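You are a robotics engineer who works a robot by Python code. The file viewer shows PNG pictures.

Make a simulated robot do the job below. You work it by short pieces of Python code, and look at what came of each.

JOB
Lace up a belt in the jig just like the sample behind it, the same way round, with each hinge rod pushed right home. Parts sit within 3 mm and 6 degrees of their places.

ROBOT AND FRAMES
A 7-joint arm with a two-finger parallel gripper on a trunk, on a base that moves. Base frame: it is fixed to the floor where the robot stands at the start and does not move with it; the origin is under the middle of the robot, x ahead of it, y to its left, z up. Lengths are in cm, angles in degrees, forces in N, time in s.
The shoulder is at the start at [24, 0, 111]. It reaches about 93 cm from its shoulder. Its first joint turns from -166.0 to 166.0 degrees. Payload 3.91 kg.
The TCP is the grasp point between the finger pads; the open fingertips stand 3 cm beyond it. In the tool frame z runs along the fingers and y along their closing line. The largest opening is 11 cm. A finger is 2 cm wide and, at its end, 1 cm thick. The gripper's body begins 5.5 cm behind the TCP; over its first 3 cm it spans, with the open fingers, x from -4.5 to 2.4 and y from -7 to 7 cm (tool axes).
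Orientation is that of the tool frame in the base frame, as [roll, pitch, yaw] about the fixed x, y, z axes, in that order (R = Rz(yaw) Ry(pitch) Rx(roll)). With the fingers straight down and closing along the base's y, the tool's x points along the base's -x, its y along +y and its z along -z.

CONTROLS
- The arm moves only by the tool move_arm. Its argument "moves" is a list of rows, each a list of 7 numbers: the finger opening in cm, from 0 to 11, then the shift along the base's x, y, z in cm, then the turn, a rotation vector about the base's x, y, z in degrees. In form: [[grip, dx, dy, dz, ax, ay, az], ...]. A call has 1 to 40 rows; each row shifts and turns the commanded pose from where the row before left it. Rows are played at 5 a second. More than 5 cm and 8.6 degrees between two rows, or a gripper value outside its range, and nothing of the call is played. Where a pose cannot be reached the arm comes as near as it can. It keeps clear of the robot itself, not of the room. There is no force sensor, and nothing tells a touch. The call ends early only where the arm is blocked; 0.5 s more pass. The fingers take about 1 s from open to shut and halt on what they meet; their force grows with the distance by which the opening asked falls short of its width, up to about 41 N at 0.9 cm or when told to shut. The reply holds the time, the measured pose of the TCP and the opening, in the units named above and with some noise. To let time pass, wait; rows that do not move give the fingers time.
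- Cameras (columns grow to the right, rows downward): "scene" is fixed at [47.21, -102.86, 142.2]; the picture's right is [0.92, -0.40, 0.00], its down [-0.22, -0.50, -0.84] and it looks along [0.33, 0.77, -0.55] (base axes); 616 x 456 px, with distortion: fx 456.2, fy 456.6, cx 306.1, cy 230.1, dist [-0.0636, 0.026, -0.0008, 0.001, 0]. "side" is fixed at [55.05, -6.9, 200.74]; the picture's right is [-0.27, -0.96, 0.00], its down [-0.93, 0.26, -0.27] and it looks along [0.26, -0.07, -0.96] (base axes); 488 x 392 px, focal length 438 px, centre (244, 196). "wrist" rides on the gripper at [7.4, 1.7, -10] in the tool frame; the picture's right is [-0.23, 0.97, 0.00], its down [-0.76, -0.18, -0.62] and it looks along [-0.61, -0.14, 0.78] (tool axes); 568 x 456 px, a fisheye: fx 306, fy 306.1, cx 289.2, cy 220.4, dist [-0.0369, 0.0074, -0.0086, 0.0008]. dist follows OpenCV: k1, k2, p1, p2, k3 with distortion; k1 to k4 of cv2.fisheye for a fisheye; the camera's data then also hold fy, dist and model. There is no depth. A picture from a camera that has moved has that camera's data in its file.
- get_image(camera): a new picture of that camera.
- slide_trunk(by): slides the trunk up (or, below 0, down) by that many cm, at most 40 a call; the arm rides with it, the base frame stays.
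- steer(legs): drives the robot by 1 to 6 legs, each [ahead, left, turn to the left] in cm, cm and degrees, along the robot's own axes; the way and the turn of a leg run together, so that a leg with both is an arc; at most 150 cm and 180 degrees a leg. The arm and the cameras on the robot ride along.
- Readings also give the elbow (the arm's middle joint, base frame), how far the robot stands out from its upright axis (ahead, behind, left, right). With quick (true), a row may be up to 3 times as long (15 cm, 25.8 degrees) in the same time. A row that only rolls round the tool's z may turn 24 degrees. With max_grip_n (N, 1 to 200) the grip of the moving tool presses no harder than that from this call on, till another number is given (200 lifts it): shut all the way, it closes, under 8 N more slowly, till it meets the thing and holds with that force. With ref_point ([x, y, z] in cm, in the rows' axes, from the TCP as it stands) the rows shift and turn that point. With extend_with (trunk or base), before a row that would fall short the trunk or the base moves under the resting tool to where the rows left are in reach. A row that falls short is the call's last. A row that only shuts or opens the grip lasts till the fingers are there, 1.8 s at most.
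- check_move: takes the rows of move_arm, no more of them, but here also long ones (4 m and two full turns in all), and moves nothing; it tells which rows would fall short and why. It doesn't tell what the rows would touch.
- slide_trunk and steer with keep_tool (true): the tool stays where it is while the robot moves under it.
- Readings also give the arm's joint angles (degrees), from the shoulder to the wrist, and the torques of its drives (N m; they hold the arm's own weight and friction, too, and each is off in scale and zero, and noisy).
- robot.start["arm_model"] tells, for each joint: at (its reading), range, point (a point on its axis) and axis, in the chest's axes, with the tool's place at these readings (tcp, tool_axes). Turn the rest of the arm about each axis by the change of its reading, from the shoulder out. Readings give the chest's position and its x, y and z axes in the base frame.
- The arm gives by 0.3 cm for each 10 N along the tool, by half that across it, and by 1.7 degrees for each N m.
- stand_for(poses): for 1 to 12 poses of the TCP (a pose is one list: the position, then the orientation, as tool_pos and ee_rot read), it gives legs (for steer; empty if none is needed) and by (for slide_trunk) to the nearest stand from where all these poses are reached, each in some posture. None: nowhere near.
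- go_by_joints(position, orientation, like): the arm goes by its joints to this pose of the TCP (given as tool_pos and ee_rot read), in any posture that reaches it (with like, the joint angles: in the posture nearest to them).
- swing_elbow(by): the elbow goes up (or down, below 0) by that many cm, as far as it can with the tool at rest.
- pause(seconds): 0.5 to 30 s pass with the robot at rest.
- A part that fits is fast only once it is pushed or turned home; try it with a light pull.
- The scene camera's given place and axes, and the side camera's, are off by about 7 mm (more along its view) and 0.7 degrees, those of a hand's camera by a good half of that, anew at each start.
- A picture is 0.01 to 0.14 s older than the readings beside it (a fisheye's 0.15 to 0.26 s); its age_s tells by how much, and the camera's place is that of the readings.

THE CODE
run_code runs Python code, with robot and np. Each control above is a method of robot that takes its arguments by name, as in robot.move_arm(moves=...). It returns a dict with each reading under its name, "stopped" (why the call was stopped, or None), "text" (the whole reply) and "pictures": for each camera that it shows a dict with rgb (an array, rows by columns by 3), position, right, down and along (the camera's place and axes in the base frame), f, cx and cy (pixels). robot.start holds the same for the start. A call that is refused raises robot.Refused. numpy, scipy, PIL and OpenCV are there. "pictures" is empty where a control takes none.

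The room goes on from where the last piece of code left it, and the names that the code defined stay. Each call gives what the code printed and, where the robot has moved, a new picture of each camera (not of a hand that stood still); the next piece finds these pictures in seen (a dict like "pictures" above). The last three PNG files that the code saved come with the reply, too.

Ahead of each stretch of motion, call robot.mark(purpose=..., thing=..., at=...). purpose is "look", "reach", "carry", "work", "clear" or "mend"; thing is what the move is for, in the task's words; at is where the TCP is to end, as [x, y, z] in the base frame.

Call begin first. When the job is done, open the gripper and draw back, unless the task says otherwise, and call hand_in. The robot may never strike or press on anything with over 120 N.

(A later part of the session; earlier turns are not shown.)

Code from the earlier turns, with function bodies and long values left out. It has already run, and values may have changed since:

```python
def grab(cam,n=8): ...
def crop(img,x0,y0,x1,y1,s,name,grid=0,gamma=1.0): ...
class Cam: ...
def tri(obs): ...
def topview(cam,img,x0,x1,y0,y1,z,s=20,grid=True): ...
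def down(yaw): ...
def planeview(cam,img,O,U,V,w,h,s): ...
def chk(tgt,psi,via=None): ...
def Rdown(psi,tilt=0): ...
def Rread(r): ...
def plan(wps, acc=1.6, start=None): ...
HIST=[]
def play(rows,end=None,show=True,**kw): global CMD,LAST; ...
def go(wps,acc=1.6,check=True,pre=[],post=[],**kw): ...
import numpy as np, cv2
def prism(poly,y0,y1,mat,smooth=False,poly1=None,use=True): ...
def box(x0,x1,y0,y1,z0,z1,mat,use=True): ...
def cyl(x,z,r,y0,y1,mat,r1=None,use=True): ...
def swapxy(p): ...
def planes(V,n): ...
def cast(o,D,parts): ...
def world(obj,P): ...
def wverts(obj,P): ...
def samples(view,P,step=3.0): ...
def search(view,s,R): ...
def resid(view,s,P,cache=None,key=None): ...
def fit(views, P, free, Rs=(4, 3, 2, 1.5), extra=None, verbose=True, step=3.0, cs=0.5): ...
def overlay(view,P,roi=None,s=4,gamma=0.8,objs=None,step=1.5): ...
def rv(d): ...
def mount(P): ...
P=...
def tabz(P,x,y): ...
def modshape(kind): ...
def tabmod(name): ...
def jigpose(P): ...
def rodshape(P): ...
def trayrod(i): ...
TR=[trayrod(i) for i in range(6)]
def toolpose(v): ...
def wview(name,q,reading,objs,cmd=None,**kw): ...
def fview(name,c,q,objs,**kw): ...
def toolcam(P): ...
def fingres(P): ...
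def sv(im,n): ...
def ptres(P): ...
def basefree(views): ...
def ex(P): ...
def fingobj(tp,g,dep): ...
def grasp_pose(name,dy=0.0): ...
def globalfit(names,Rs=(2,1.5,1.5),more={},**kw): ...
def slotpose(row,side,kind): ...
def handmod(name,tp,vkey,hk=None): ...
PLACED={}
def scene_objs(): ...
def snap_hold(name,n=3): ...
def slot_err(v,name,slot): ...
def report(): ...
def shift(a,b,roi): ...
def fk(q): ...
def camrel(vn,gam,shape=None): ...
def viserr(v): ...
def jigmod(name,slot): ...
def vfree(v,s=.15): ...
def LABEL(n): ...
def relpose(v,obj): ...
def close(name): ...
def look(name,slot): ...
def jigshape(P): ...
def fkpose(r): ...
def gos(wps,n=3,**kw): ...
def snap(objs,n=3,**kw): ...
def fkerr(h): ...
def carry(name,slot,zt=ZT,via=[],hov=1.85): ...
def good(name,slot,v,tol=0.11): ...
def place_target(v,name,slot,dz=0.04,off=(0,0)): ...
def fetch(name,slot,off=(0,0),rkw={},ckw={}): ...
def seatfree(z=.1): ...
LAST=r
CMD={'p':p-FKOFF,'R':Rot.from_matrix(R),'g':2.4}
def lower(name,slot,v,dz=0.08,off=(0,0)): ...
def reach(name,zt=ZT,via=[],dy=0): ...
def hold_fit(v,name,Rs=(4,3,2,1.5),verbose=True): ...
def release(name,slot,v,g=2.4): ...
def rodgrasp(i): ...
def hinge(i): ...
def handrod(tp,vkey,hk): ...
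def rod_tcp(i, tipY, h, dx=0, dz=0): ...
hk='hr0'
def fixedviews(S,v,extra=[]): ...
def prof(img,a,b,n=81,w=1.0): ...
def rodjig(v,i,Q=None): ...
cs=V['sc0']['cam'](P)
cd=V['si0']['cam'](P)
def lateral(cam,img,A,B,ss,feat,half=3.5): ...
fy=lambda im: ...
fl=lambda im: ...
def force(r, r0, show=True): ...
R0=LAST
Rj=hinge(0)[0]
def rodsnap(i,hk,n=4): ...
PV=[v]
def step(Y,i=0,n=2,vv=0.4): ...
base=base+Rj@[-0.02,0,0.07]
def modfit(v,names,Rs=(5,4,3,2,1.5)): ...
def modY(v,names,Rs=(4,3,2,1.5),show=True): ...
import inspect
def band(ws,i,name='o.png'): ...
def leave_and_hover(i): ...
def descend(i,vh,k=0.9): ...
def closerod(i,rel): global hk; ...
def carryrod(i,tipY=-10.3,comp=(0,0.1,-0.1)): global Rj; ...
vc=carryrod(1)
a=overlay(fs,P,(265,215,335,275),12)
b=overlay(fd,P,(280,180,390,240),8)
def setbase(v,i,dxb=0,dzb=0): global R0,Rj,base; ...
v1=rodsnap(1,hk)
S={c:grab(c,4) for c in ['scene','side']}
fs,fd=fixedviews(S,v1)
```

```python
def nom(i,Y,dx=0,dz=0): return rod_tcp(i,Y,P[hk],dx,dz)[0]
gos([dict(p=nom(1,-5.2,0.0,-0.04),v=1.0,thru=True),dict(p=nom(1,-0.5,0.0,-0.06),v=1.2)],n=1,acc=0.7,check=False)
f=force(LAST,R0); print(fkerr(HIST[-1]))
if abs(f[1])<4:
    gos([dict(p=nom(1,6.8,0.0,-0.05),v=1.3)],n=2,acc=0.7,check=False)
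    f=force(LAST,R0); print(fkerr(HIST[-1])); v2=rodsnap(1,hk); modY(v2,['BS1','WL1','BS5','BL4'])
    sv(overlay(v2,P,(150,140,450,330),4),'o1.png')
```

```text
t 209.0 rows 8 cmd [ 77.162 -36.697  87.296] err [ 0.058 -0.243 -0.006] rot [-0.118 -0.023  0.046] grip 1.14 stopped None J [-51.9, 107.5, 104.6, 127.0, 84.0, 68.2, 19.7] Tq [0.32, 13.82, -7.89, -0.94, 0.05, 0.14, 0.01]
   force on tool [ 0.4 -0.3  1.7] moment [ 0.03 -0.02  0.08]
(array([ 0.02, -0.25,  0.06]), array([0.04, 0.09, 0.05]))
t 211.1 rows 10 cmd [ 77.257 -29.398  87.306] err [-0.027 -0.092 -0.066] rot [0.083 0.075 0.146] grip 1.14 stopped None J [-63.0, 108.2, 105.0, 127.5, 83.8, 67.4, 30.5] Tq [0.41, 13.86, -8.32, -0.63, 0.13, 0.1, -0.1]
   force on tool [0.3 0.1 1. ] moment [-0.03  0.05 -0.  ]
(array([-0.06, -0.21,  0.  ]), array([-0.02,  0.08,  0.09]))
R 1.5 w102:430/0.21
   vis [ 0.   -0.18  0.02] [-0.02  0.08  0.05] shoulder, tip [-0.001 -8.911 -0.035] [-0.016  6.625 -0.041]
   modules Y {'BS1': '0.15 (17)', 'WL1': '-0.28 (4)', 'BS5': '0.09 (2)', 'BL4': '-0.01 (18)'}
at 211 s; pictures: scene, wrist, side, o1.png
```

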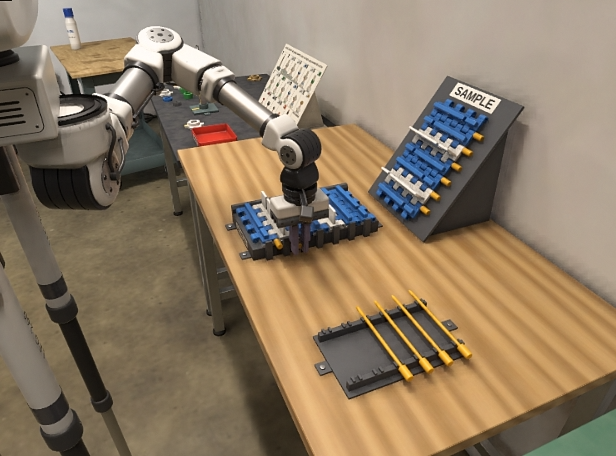

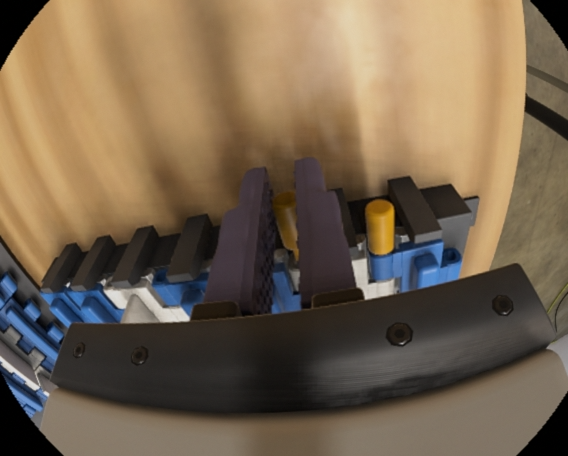

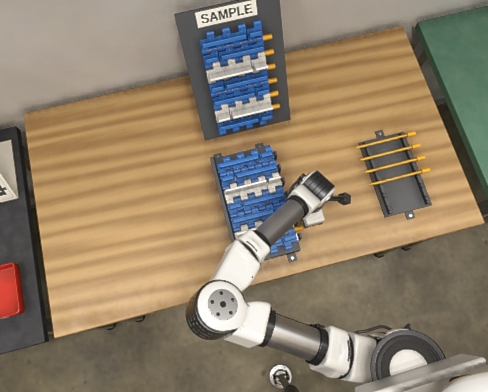

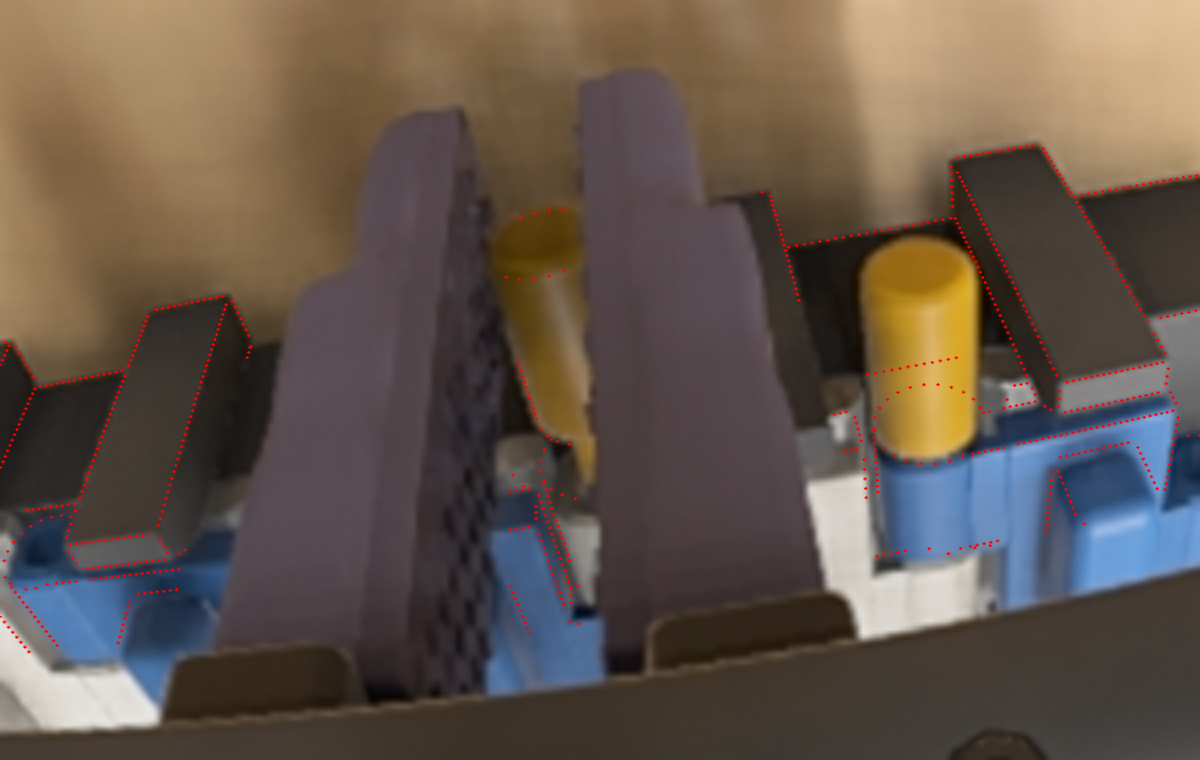

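```python
P['j_WL1'][1]=0.12
R1=LAST
gos([dict(p=nom(1,7.25,0.0,0.04),v=0.5,thru=True),dict(p=nom(1,8.1,0.0,0.03),v=0.4)],n=2,acc=0.5,check=False)
f=force(LAST,R1); v3=rodsnap(1,hk); modY(v3,['BS1','BS5','BL4'])
band([v2,v3,PV[-1]],1)
sv(overlay(v3,P,(200,160,420,330),5),'o1.png')
```

```text
t 212.4 rows 6 cmd [ 77.274 -28.098  87.386] err [ 0.106 -0.222  0.114] rot [0.083 0.075 0.146] grip 1.14 stopped None J [-64.8, 108.3, 104.9, 127.2, 83.5, 67.4, 32.7] Tq [0.59, 14.38, -7.43, -1.28, 0.19, 0.14, -0.09]
   force on tool [-0.6 -0.4  1.7] moment [-0.   -0.06  0.  ]
R 1.5 w103:459/0.16
   vis [ 0.08 -0.18  0.04] [-0.07  0.09  0.06] shoulder, tip [ 0.074 -7.612  0.067] [0.058 7.924 0.048]
   modules Y {'BS1': '0.17 (25)', 'BS5': '0.04 (2)', 'BL4': '-0.03 (22)'}
w102 [32 30 30 32 41 52 37 24 24 26 26 25 24 25 26 27] [110 111 111 112 116 117  93  73  67  65]
w103 [ 35  33  33  36  46  57  31  58 106 116 117 119 120 118 118 117] [111 111 114 116 116 109  62  75 118 128]
w96 [35 34 40 54 55 25 20 54 84 94 96 97 97 96 96 95] [107 107 108 110  89  35   9  26  44  47]
at 212 s; pictures: scene, wrist, side, o.png, o1.png
```

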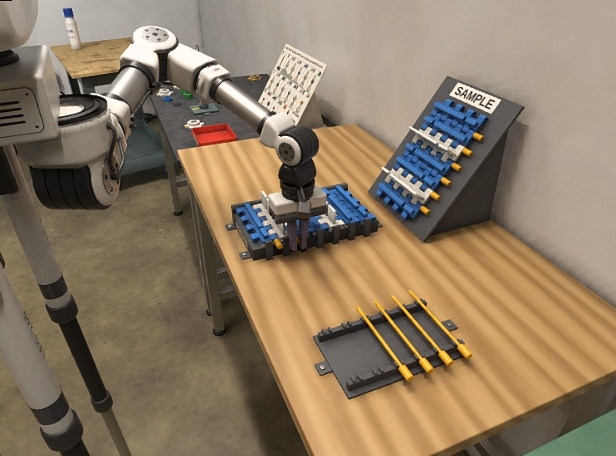

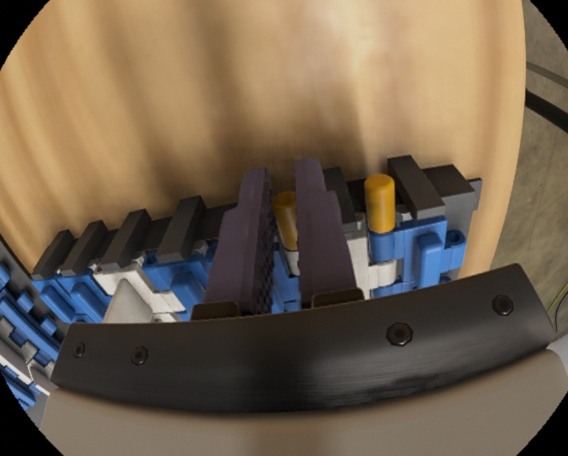

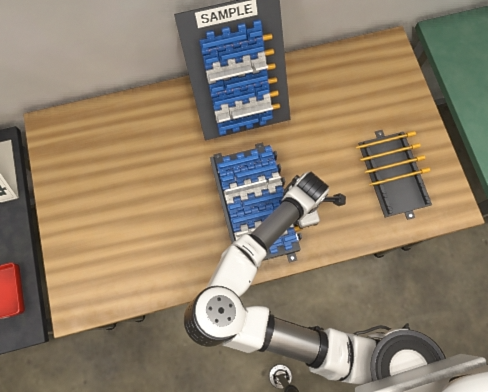

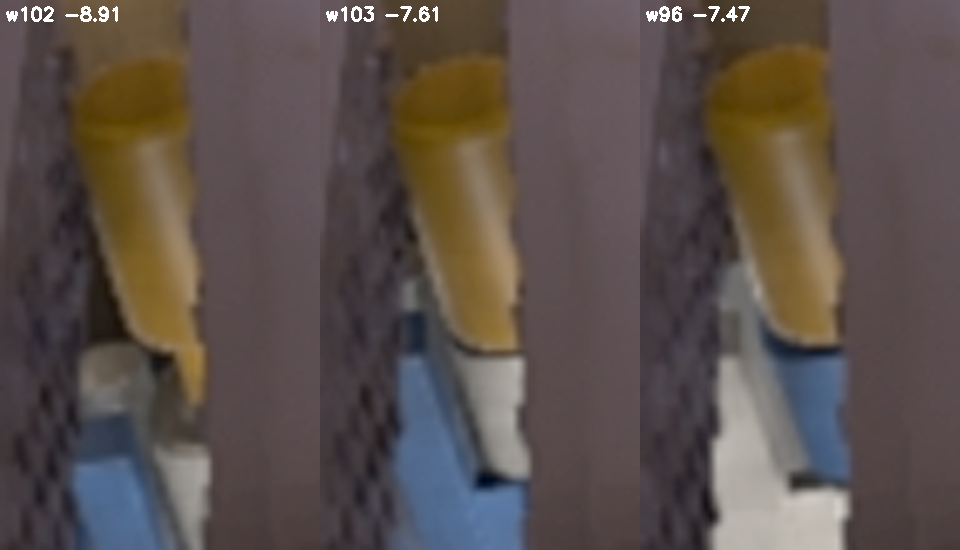

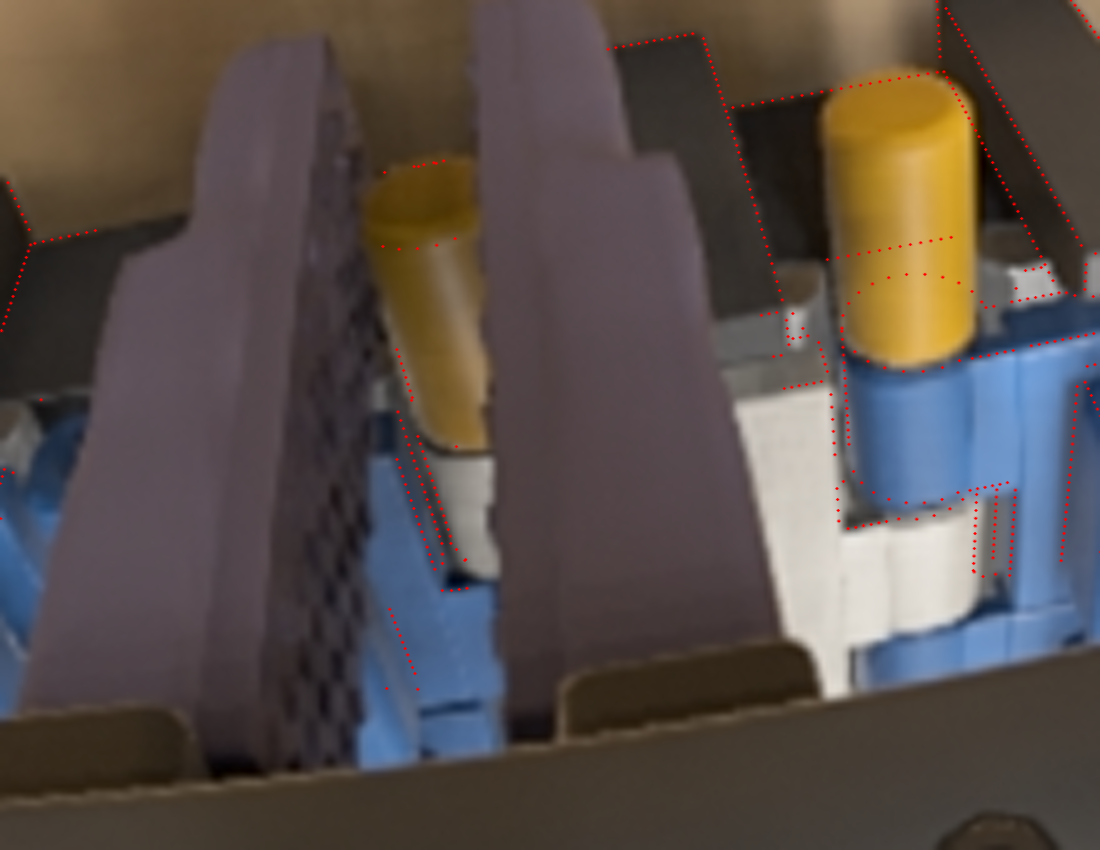

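```python
vh=leave_and_hover(2)
print(fkerr(HIST[-1]))
sv(overlay(vh,P,(60,60,460,330),3),'o.png')
```

```text
t 216.5 rows 16 cmd [ 79.861 -67.743  89.171] err [ 0.129 -0.127 -0.061] rot [0.101 0.099 0.149] grip 2.4 stopped None J [-3.2, 101.1, 102.7, 93.7, 79.4, 76.9, 3.2] Tq [0.53, 17.88, -8.96, -1.5, 0.18, 0.01, -0.08]
R 1.5 w104:227/0.19
vis [ 0.05 -0.11  0.01] [0.07 0.09 0.13] rod rel [-0.043  2.689 -3.766 -0.067 -0.09  -0.134]
(array([ 0.  , -0.11,  0.09]), array([0.06, 0.06, 0.19]))
at 217 s; pictures: scene, wrist, side, o.png
```

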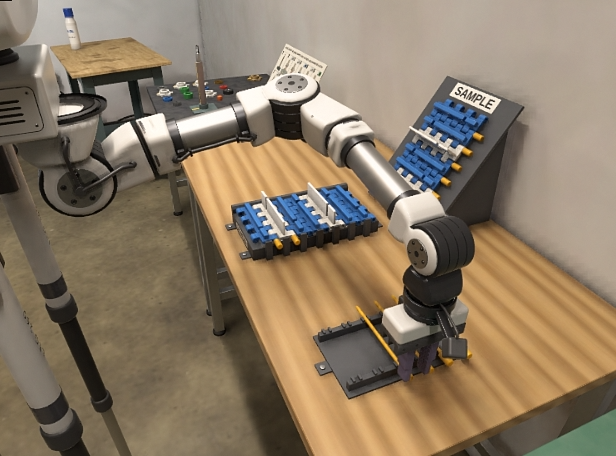

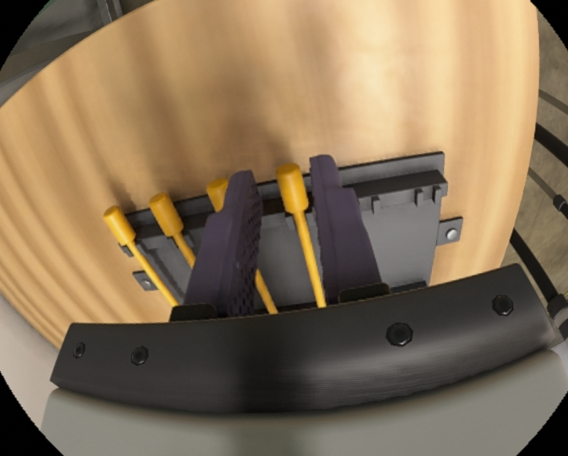

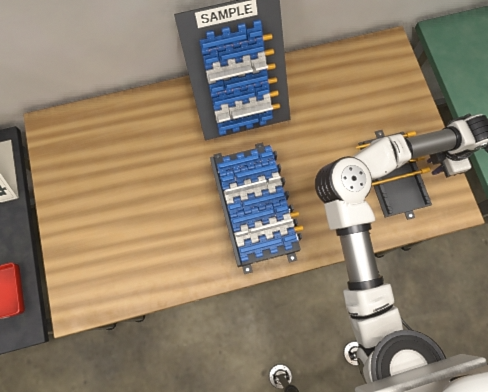

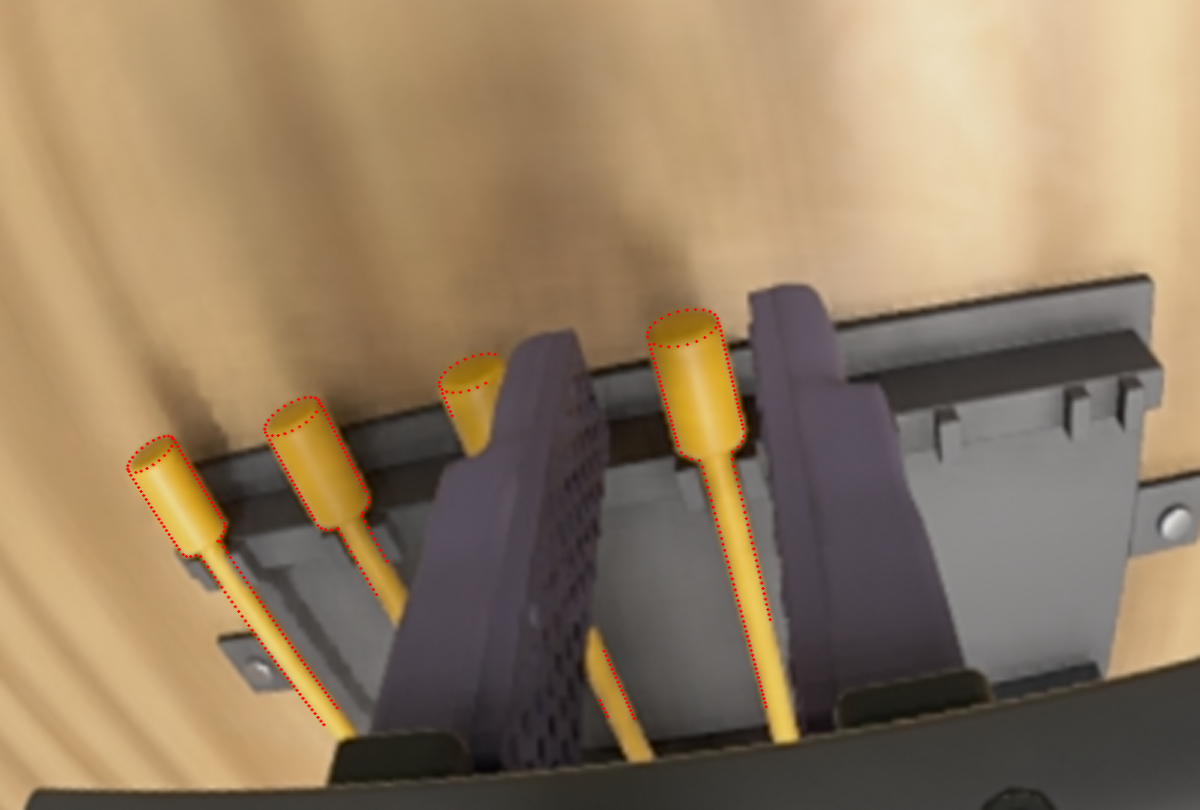

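```python
def descend(i,vh):
    gp,gR=rodgrasp(i); e,er=viserr(vh); c=0.5*e+0.5*np.array([0.15,-0.2,0.12])
    gos([dict(p=gp-c,R=gR,v=1.6)],n=2,acc=1.2,check=False)
    v=snap(scene_objs(),4); v['skip']=list(PLACED)
    fit([v],P,vfree(v,.1)); rel=relpose(v,TR[i]); print('vis',*viserr(v),'rod rel',rel.round(3),'fk',fkerr(HIST[-1]))
    return v,rel
vpre,rel=descend(2,vh)
if abs(rel[1]-2.55)<0.25 and abs(rel[0])<0.3 and abs(rel[2]+0.75)<0.2:
    vg=closerod(2,rel)
    sv(overlay(vg,P,(100,140,380,330),4),'o.png')
```

```text
t 217.8 rows 6 cmd [ 79.761 -67.588  86.106] err [-0.071 -0.202 -0.206] rot [0.101 0.099 0.149] grip 2.4 stopped None J [-2.7, 98.8, 105.1, 93.8, 81.9, 74.6, 2.5] Tq [0.0, 18.88, -9.18, -0.47, 0.11, 0.08, -0.07]
R 1.5 w105:157/0.26
vis [-0.03 -0.18 -0.07] [0.07 0.07 0.1 ] rod rel [ 0.139  2.609 -0.615 -0.073 -0.076 -0.104] fk (array([-0.12, -0.21,  0.01]), array([0.09, 0.02, 0.09]))
t 218.5 rows 2 cmd [ 79.887 -67.588  86.106] err [-0.007  0.028 -0.036] rot [0.101 0.099 0.149] grip 1.07 stopped None J [-2.8, 98.8, 105.1, 93.7, 81.8, 74.6, 2.7] Tq [0.31, 18.4, -9.42, -0.59, 0.15, 0.07, -0.12]
R 1.5 w106:135/0.28
after closing [-0.05 -0.14 -0.02] [0.1  0.08 0.11] [ 0.031  2.569 -0.668 -0.094 -0.082 -0.109] in hand [ 0.013  2.609 -0.615 -0.073  0.     0.   ]
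at 219 s; pictures: scene, wrist, side, o.png
```

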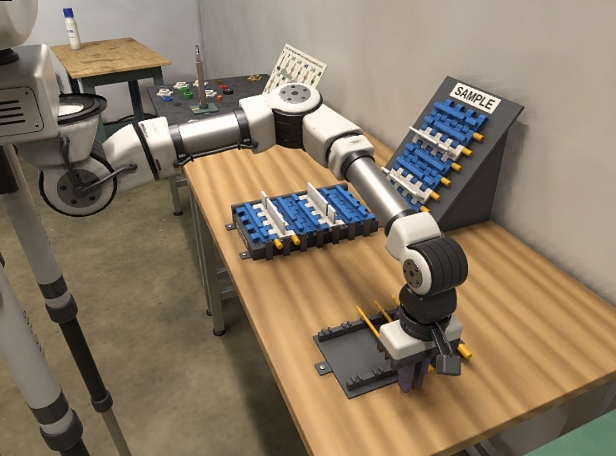

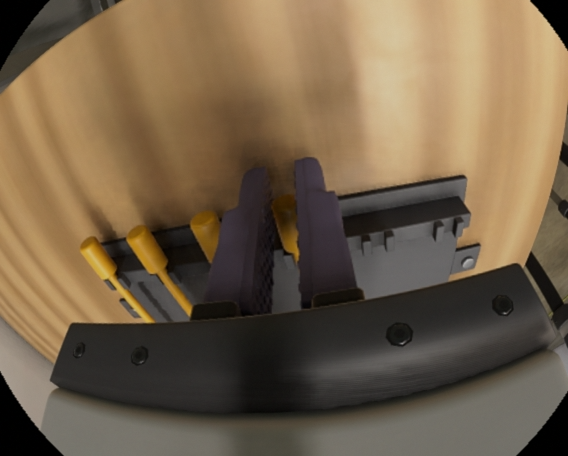

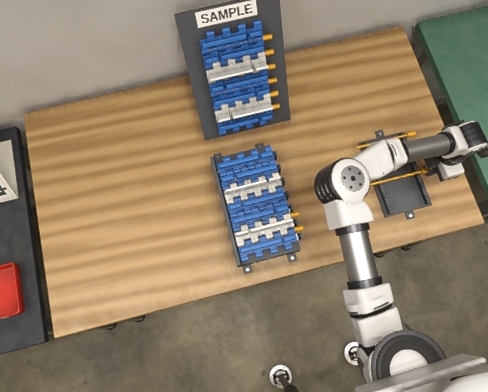

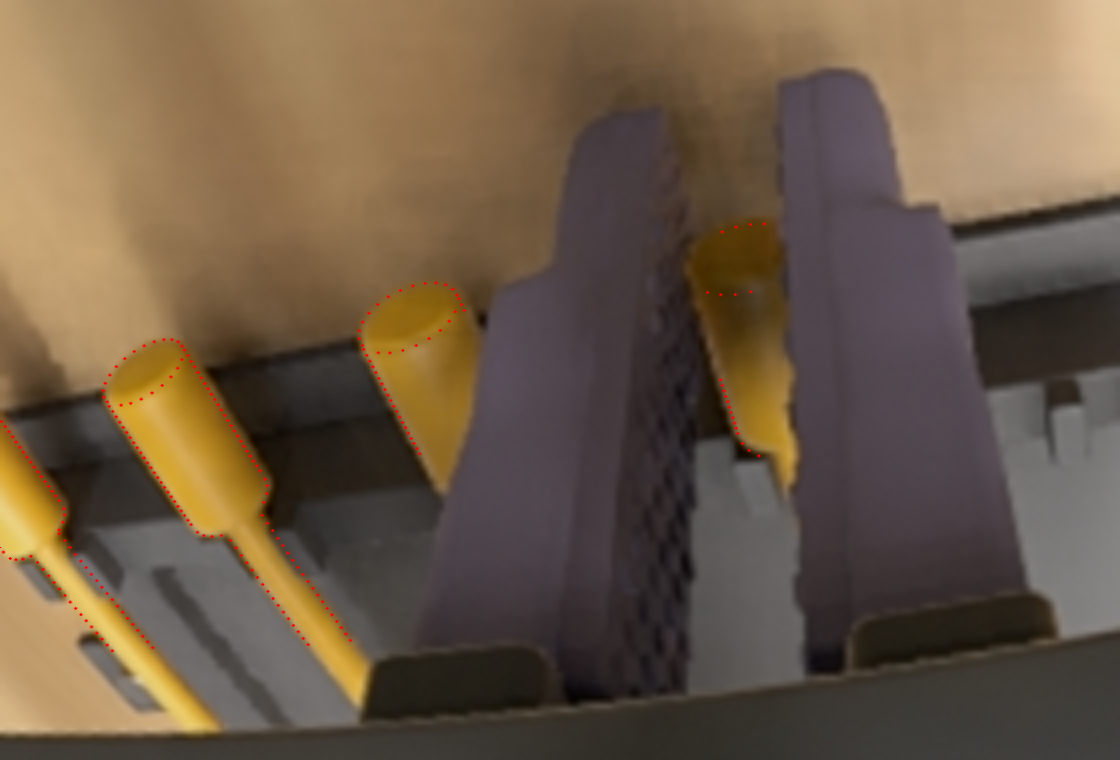

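```python
P[hk][1:3]=[2.58,-0.675]
def carryrod(i,tipY=-9.6,comp=(0,0.15,-0.03)):
    global Rj
    Rj,_=hinge(i); tp_,tR=rod_tcp(i,tipY,P[hk]); tp_=tp_+np.array(comp); p0=CMD['p'].copy()
    robot.mark(purpose='carry',thing='hinge rod',at=[float(x) for x in tp_])
    z=tp_[2]+1.5
    gos([dict(p=[p0[0],p0[1],z],r=1.0,v=1.6),dict(p=tp_+Rj@[0,-5.2,1.5],R=tR,r=1.5,v=3.5),dict(p=tp_+Rj@[0,-2.6,0],r=1.0,v=1.6),dict(p=tp_,v=1.0)],n=3,acc=1.2)
    v=rodsnap(i,hk); print('   fk',fkerr(HIST[-1])); return v
vc=carryrod(2)
def tipcheck(v,i):
    S={c:grab(c,6) for c in ['scene','side']}
    fs,fd=fixedviews(S,v); R,t=hinge(i); u=cs.proj(t+R@[0,-9,0]).round().astype(int); w=cd.proj(t+R@[0,-16,0]).round().astype(int)
    sv(overlay(fs,P,(u[0]-30,u[1]-25,u[0]+40,u[1]+35),12),'o1.png'); sv(overlay(fd,P,(w[0]-55,w[1]-30,w[0]+55,w[1]+30),8),'o2.png')
    return S,fs,fd
S,fs,fd=tipcheck(vc,2)
```

```text
t 221.8 rows 16 cmd [ 81.043 -45.739  87.214] err [-0.023 -0.221  0.066] rot [0.03  0.075 0.146] grip 1.04 stopped None J [-36.2, 103.7, 104.1, 115.8, 83.3, 71.6, 14.5] Tq [0.18, 15.58, -8.69, -0.76, 0.1, 0.08, -0.09]
R 1.5 w107:246/0.18
   vis [ 0.03 -0.11  0.05] [-0.02  0.08  0.09] shoulder, tip [  0.024 -25.094   0.022] [-0.001 -9.559  0.015]
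   fk (array([-0.07, -0.15,  0.14]), array([-0.05,  0.02,  0.11]))
at 222 s; pictures: scene, wrist, side, o1.png, o2.png
```

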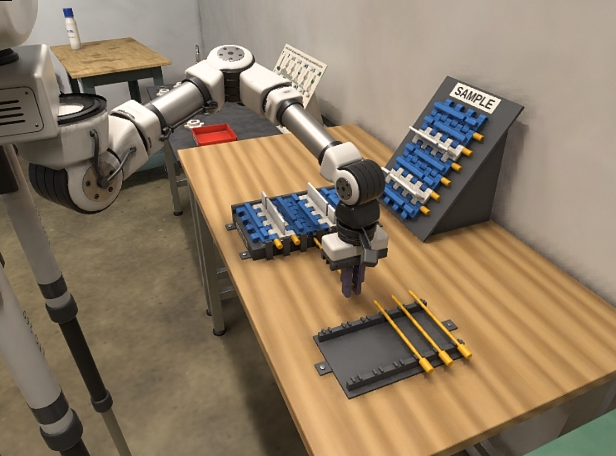

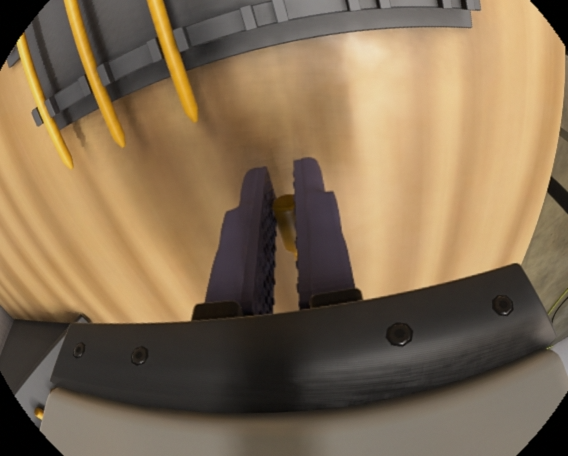

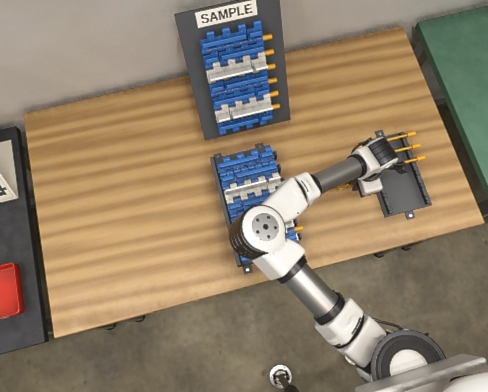

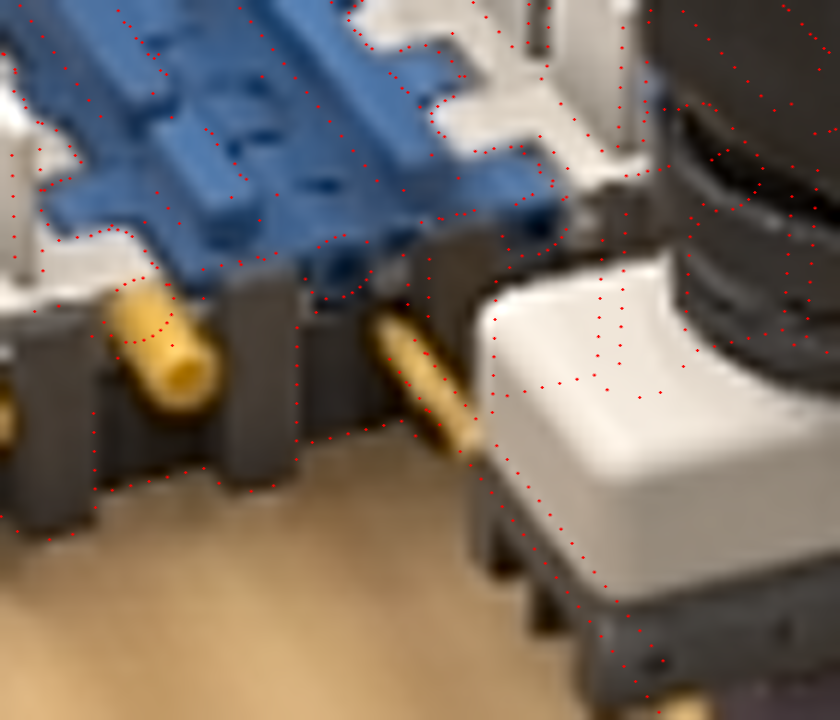

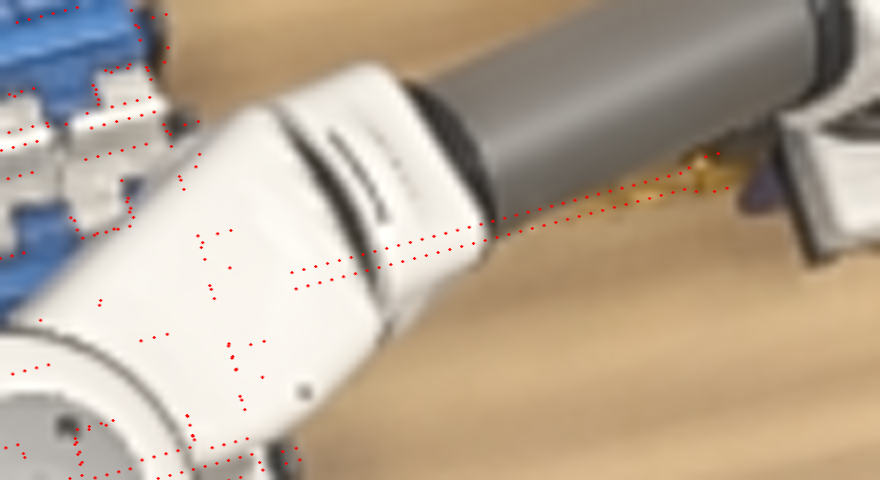

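```python
def feed(i,dx=0.0,dz=-0.04):
    global R0
    R0=LAST
    robot.mark(purpose='work',thing='hinge rod',at=[float(x) for x in nom(i,8.0)])
    for Y,vv in [(-6.3,0.7),(0.2,1.2),(6.8,1.3)]:
        gos([dict(p=nom(i,Y,dx,dz),v=vv)],n=2 if Y>6 else 0,acc=0.7,check=False)
        f=force(LAST,R0); print('   fk',fkerr(HIST[-1]))
        if abs(f[1])>4 or LAST['stopped']: print('RESISTANCE'); return None
    return rodsnap(i,hk)
v2=feed(2)
if v2:
    modY(v2,['BS1','WL1','BS5','BL4','WS2'])
    sv(overlay(v2,P,(150,140,450,330),4),'o1.png')
```

```text
t 223.4 rows 6 cmd [ 81.086 -42.589  87.204] err [ 0.154 -0.241  0.246] rot [0.03  0.075 0.146] grip 1.04 stopped None J [-40.9, 104.2, 104.0, 117.5, 83.3, 71.3, 17.7] Tq [-0.51, 15.69, -8.61, -1.21, 0.07, 0.2, -0.03]
   force on tool [-0.1 -1.1 -0.5] moment [ 0.09 -0.07  0.04]
   fk (array([-0.08, -0.22,  0.26]), array([-0.05,  0.06, -0.01]))
t 225.5 rows 8 cmd [ 81.17  -36.09   87.204] err [ 0.03  -0.16   0.176] rot [0.03  0.075 0.146] grip 1.04 stopped None J [-50.4, 105.0, 104.3, 119.8, 83.5, 70.4, 25.0] Tq [0.64, 15.66, -8.44, -0.58, 0.17, 0.14, -0.1]
   force on tool [0.  0.2 0.6] moment [-0.1   0.03  0.  ]
   fk (array([-0.16, -0.25,  0.22]), array([-0.08,  0.01,  0.04]))
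t 227.3 rows 9 cmd [ 81.256 -29.49   87.203] err [0.064 0.    0.047] rot [0.03  0.075 0.146] grip 1.04 stopped None J [-59.4, 105.4, 104.7, 119.9, 83.3, 69.9, 34.0] Tq [0.86, 15.21, -8.42, -0.71, 0.18, 0.08, -0.06]
   force on tool [-0.3  0.5  1.3] moment [-0.11 -0.01  0.04]
   fk (array([-0.14, -0.18,  0.13]), array([-0.07,  0.07,  0.12]))
R 1.5 w108:487/0.20
   vis [-0.06 -0.16  0.02] [-0.11  0.11  0.01] shoulder, tip [-0.056 -8.896 -0.029] [-0.059  6.64  -0.06 ]
   modules Y {'BS1': '0.15 (15)', 'WL1': '0.16 (20)', 'BS5': '0.19 (2)', 'BL4': '0.09 (2)', 'WS2': '-0.01 (13)'}
at 227 s; pictures: scene, wrist, side, o1.png
```

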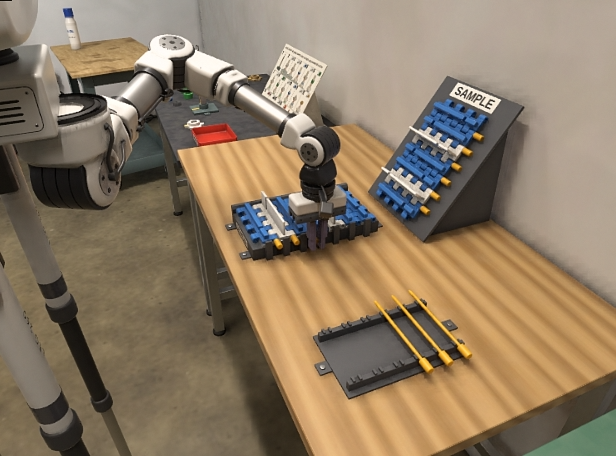

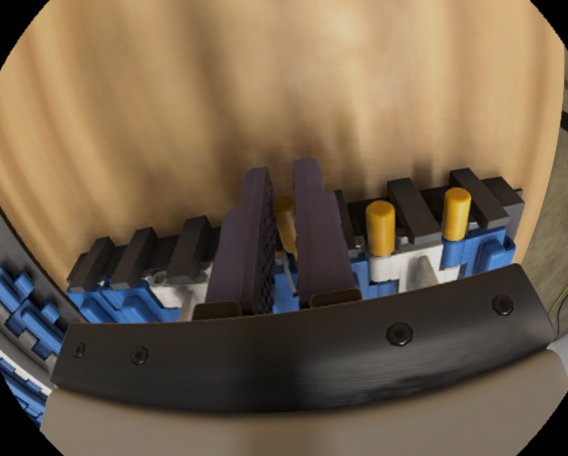

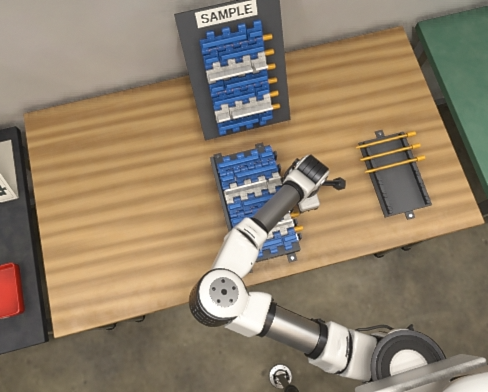

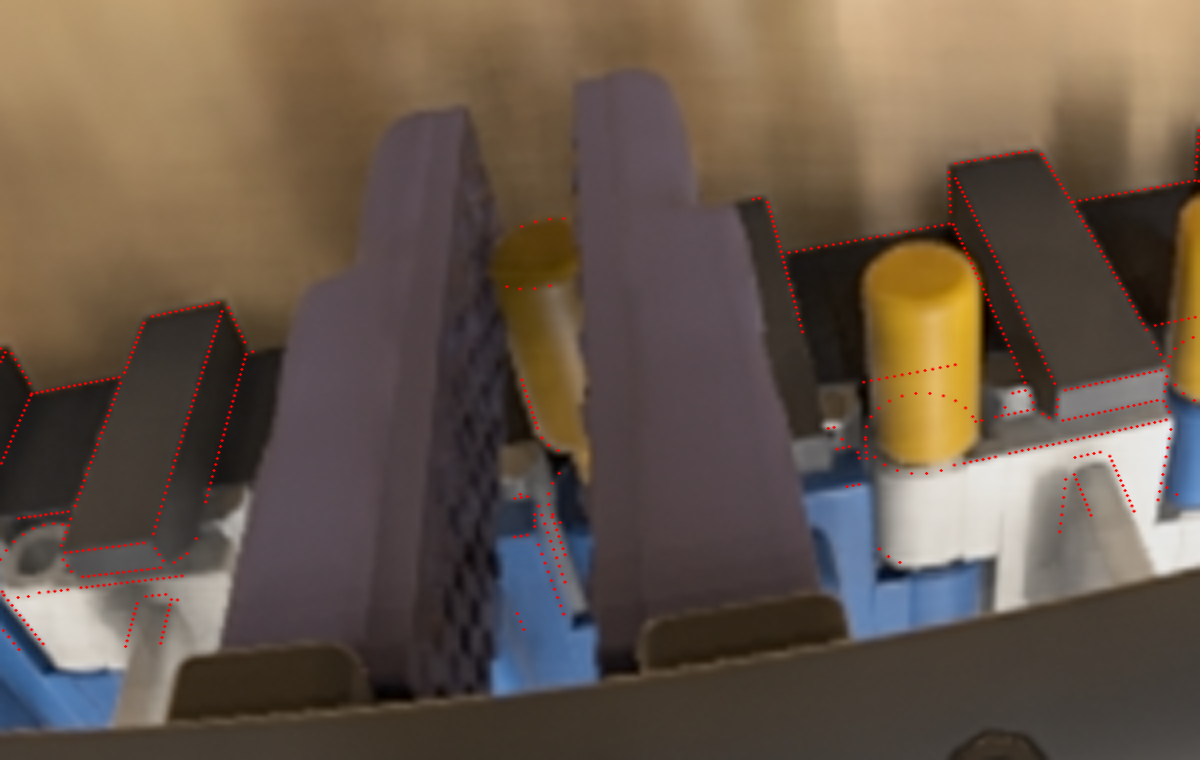

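```python
def home(i,v2,shY=-7.63):
    global R1
    R1=LAST; sh,tip=rodjig(v2,i); p0=CMD['p'].copy(); Rj,_=hinge(i)
    dz=0.055-sh[2]; dx=-0.5*sh[0]; dy=shY-sh[1]
    gos([dict(p=p0+Rj@[dx,0.45,dz],v=0.5,thru=True),dict(p=p0+Rj@[dx,dy,dz],v=0.4)],n=2,acc=0.5,check=False)
    f=force(LAST,R1); v3=rodsnap(i,hk)
    band([v2,v3,PV[-1]],i); sv(overlay(v3,P,(200,160,480,330),4),'o1.png')
    return f,v3
f,v3=home(2,v2)
```

```text
t 228.6 rows 6 cmd [ 81.301 -28.225  87.287] err [-0.051 -0.115  0.203] rot [0.03  0.075 0.146] grip 1.04 stopped None J [-61.0, 105.5, 104.7, 119.7, 83.1, 69.9, 35.9] Tq [0.42, 15.16, -7.83, -0.84, 0.22, 0.19, -0.19]
   force on tool [ 0.  -0.7  1.1] moment [ 0.    0.01 -0.11]
R 1.5 w109:498/0.20
   vis [-0.02 -0.15  0.02] [-0.09  0.09  0.04] shoulder, tip [ 0.003 -7.621  0.056] [-0.006  7.915  0.031]
w108 [32 31 31 30 29 28 31 41 46 34 30 29 26 27 28 26] [ 94  96  97  99 100 100 101 104 101  80]
w109 [33 32 30 29 28 26 31 46 61 57 71 85 89 90 91 90] [93 94 94 95 96 97 98 98 82 41]
w96 [35 34 40 54 55 25 20 54 84 94 96 97 97 96 96 95] [107 107 108 110  89  35   9  26  44  47]
at 229 s; pictures: scene, wrist, side, o.png, o1.png
```

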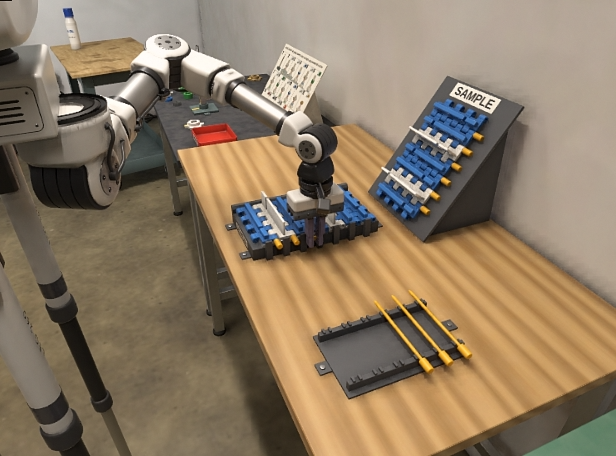

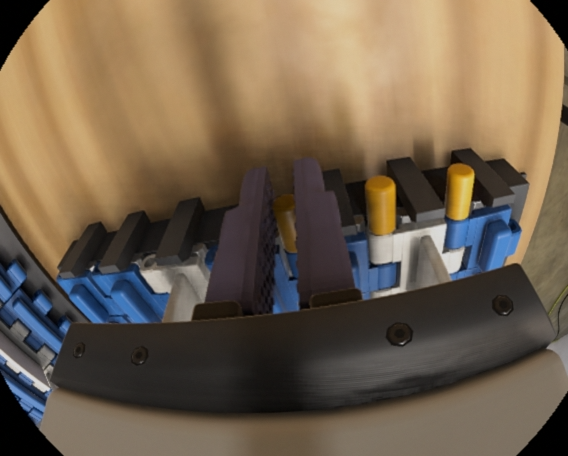

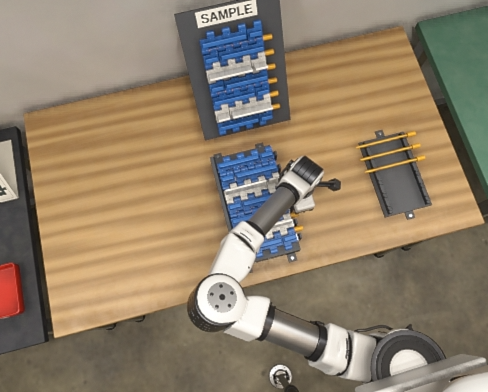

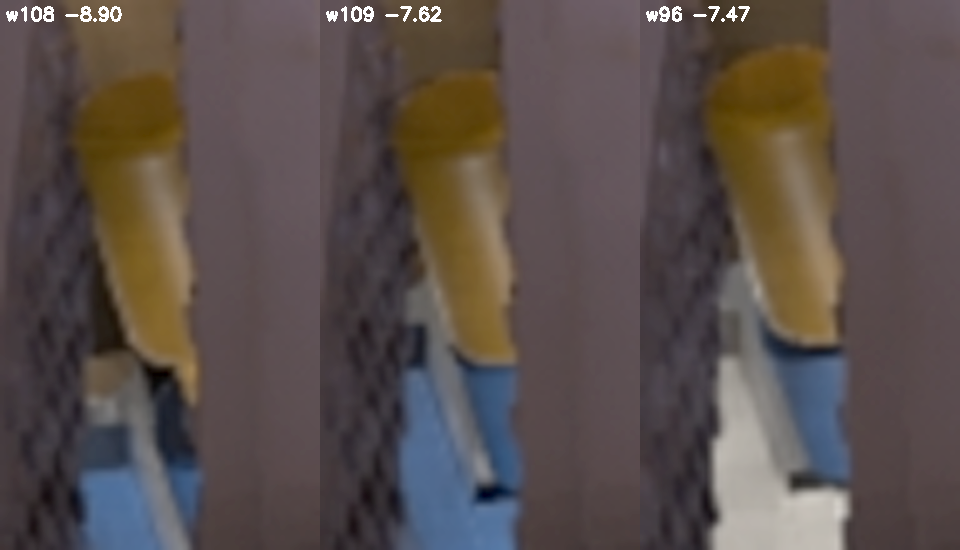

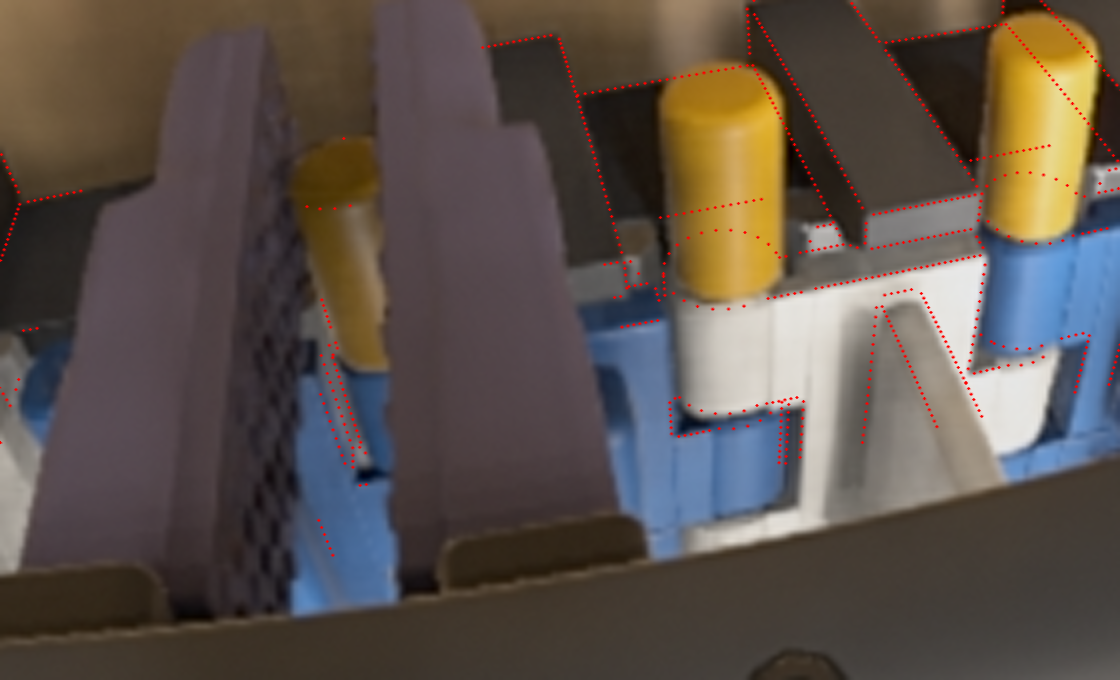

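```python
vh=leave_and_hover(3)
print(fkerr(HIST[-1]))
sv(overlay(vh,P,(60,60,460,330),3),'o.png')
```

```text
t 232.7 rows 16 cmd [ 83.654 -67.793  89.171] err [-0.144 -0.137 -0.071] rot [0.101 0.099 0.149] grip 2.45 stopped None J [-1.9, 101.0, 104.1, 86.7, 77.8, 76.9, 9.3] Tq [-0.05, 19.55, -9.09, -1.46, 0.13, 0.07, -0.09]
R 1.5 w110:162/0.19
vis [-0.08 -0.17 -0.02] [0.05 0.1  0.11] rod rel [ 0.088  2.748 -3.737 -0.046 -0.099 -0.112]
(array([-0.19, -0.15,  0.03]), array([0.05, 0.1 , 0.11]))
at 233 s; pictures: scene, wrist, side, o.png
```

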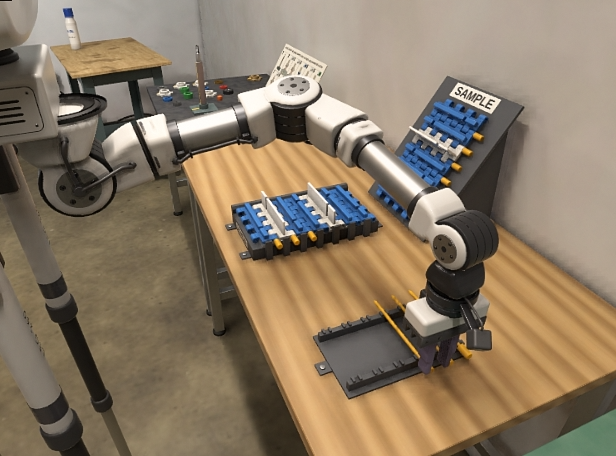

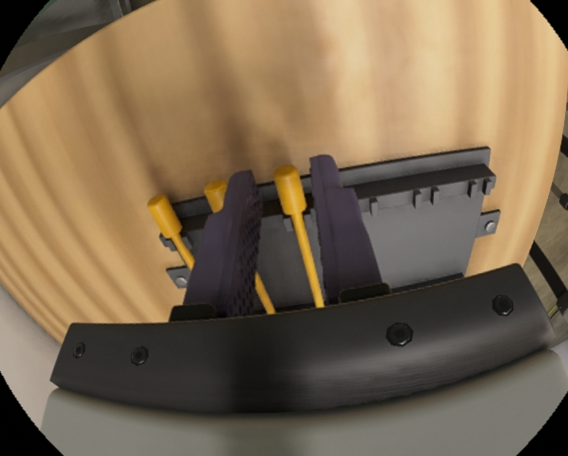

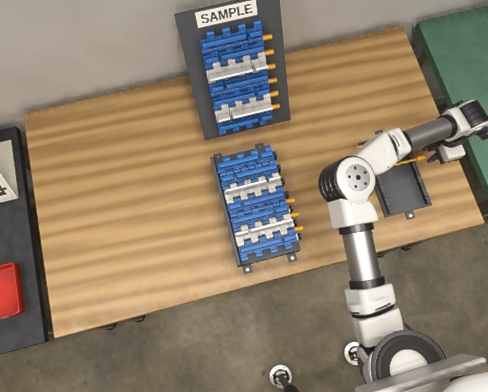

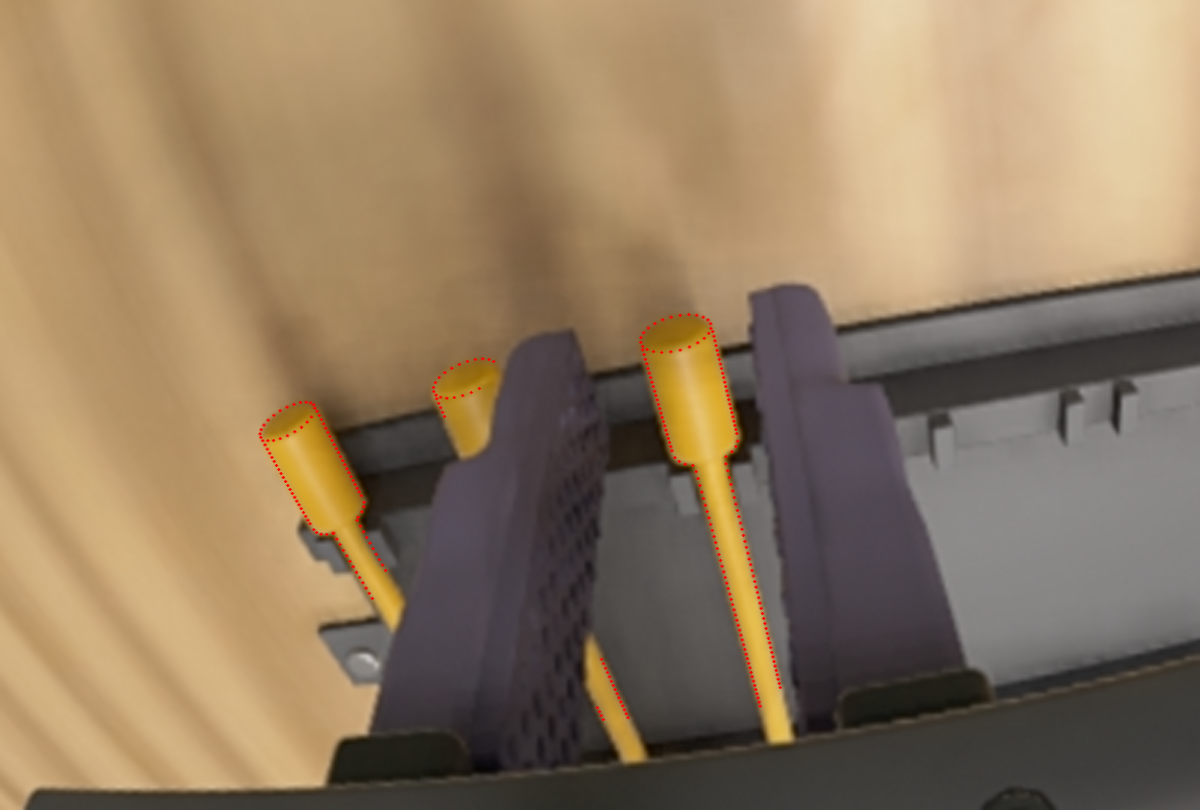

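```python
def descend(i,vh):
    gp,gR=rodgrasp(i); e,er=viserr(vh); c=0.6*e+0.4*np.array([0.05,-0.2,0.05])
    gos([dict(p=gp-c,R=gR,v=1.6)],n=2,acc=1.2,check=False)
    v=snap(scene_objs(),4); v['skip']=list(PLACED)
    fit([v],P,vfree(v,.1)); rel=relpose(v,TR[i]); print('vis',*viserr(v),'rod rel',rel.round(3),'fk',fkerr(HIST[-1]))
    return v,rel
vpre,rel=descend(3,vh)
if abs(rel[1]-2.55)<0.25 and abs(rel[0])<0.3 and abs(rel[2]+0.75)<0.2:
    vg=closerod(3,rel); print(fkerr(HIST[-1]))
    sv(overlay(vg,P,(100,140,380,330),4),'o.png')
```

```text
t 234.0 rows 6 cmd [ 83.682 -67.611  86.163] err [ 0.008 -0.319  0.087] rot [0.101 0.099 0.149] grip 2.45 stopped None J [-1.5, 98.8, 106.0, 86.4, 79.8, 74.8, 9.1] Tq [-0.24, 19.01, -9.16, -0.93, 0.15, 0.03, -0.07]
R 1.5 w111:115/0.24
vis [-0.07 -0.24  0.16] [0.05 0.08 0.07] rod rel [ 0.045  2.64  -0.9   -0.046 -0.08  -0.067] fk (array([-0.18, -0.28,  0.2 ]), array([-0.01,  0.07,  0.03]))
t 234.8 rows 1 cmd [ 83.682 -67.611  86.163] err [ 0.008 -0.319  0.087] rot [0.101 0.099 0.149] grip 1.04 stopped None J [-1.5, 98.8, 106.0, 86.4, 79.8, 74.8, 9.1] Tq [0.64, 19.35, -8.92, -1.0, 0.12, 0.09, -0.09]
R 1.5 w112:82/0.26
after closing [-0.1  -0.27  0.16] [0.04 0.07 0.07] [ 0.072  2.672 -0.904 -0.041 -0.071 -0.069] in hand [ 0.013  2.64  -0.9   -0.046  0.     0.   ]
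(array([-0.18, -0.28,  0.2 ]), array([-0.01,  0.07,  0.03]))
at 235 s; pictures: scene, wrist, side, o.png
```

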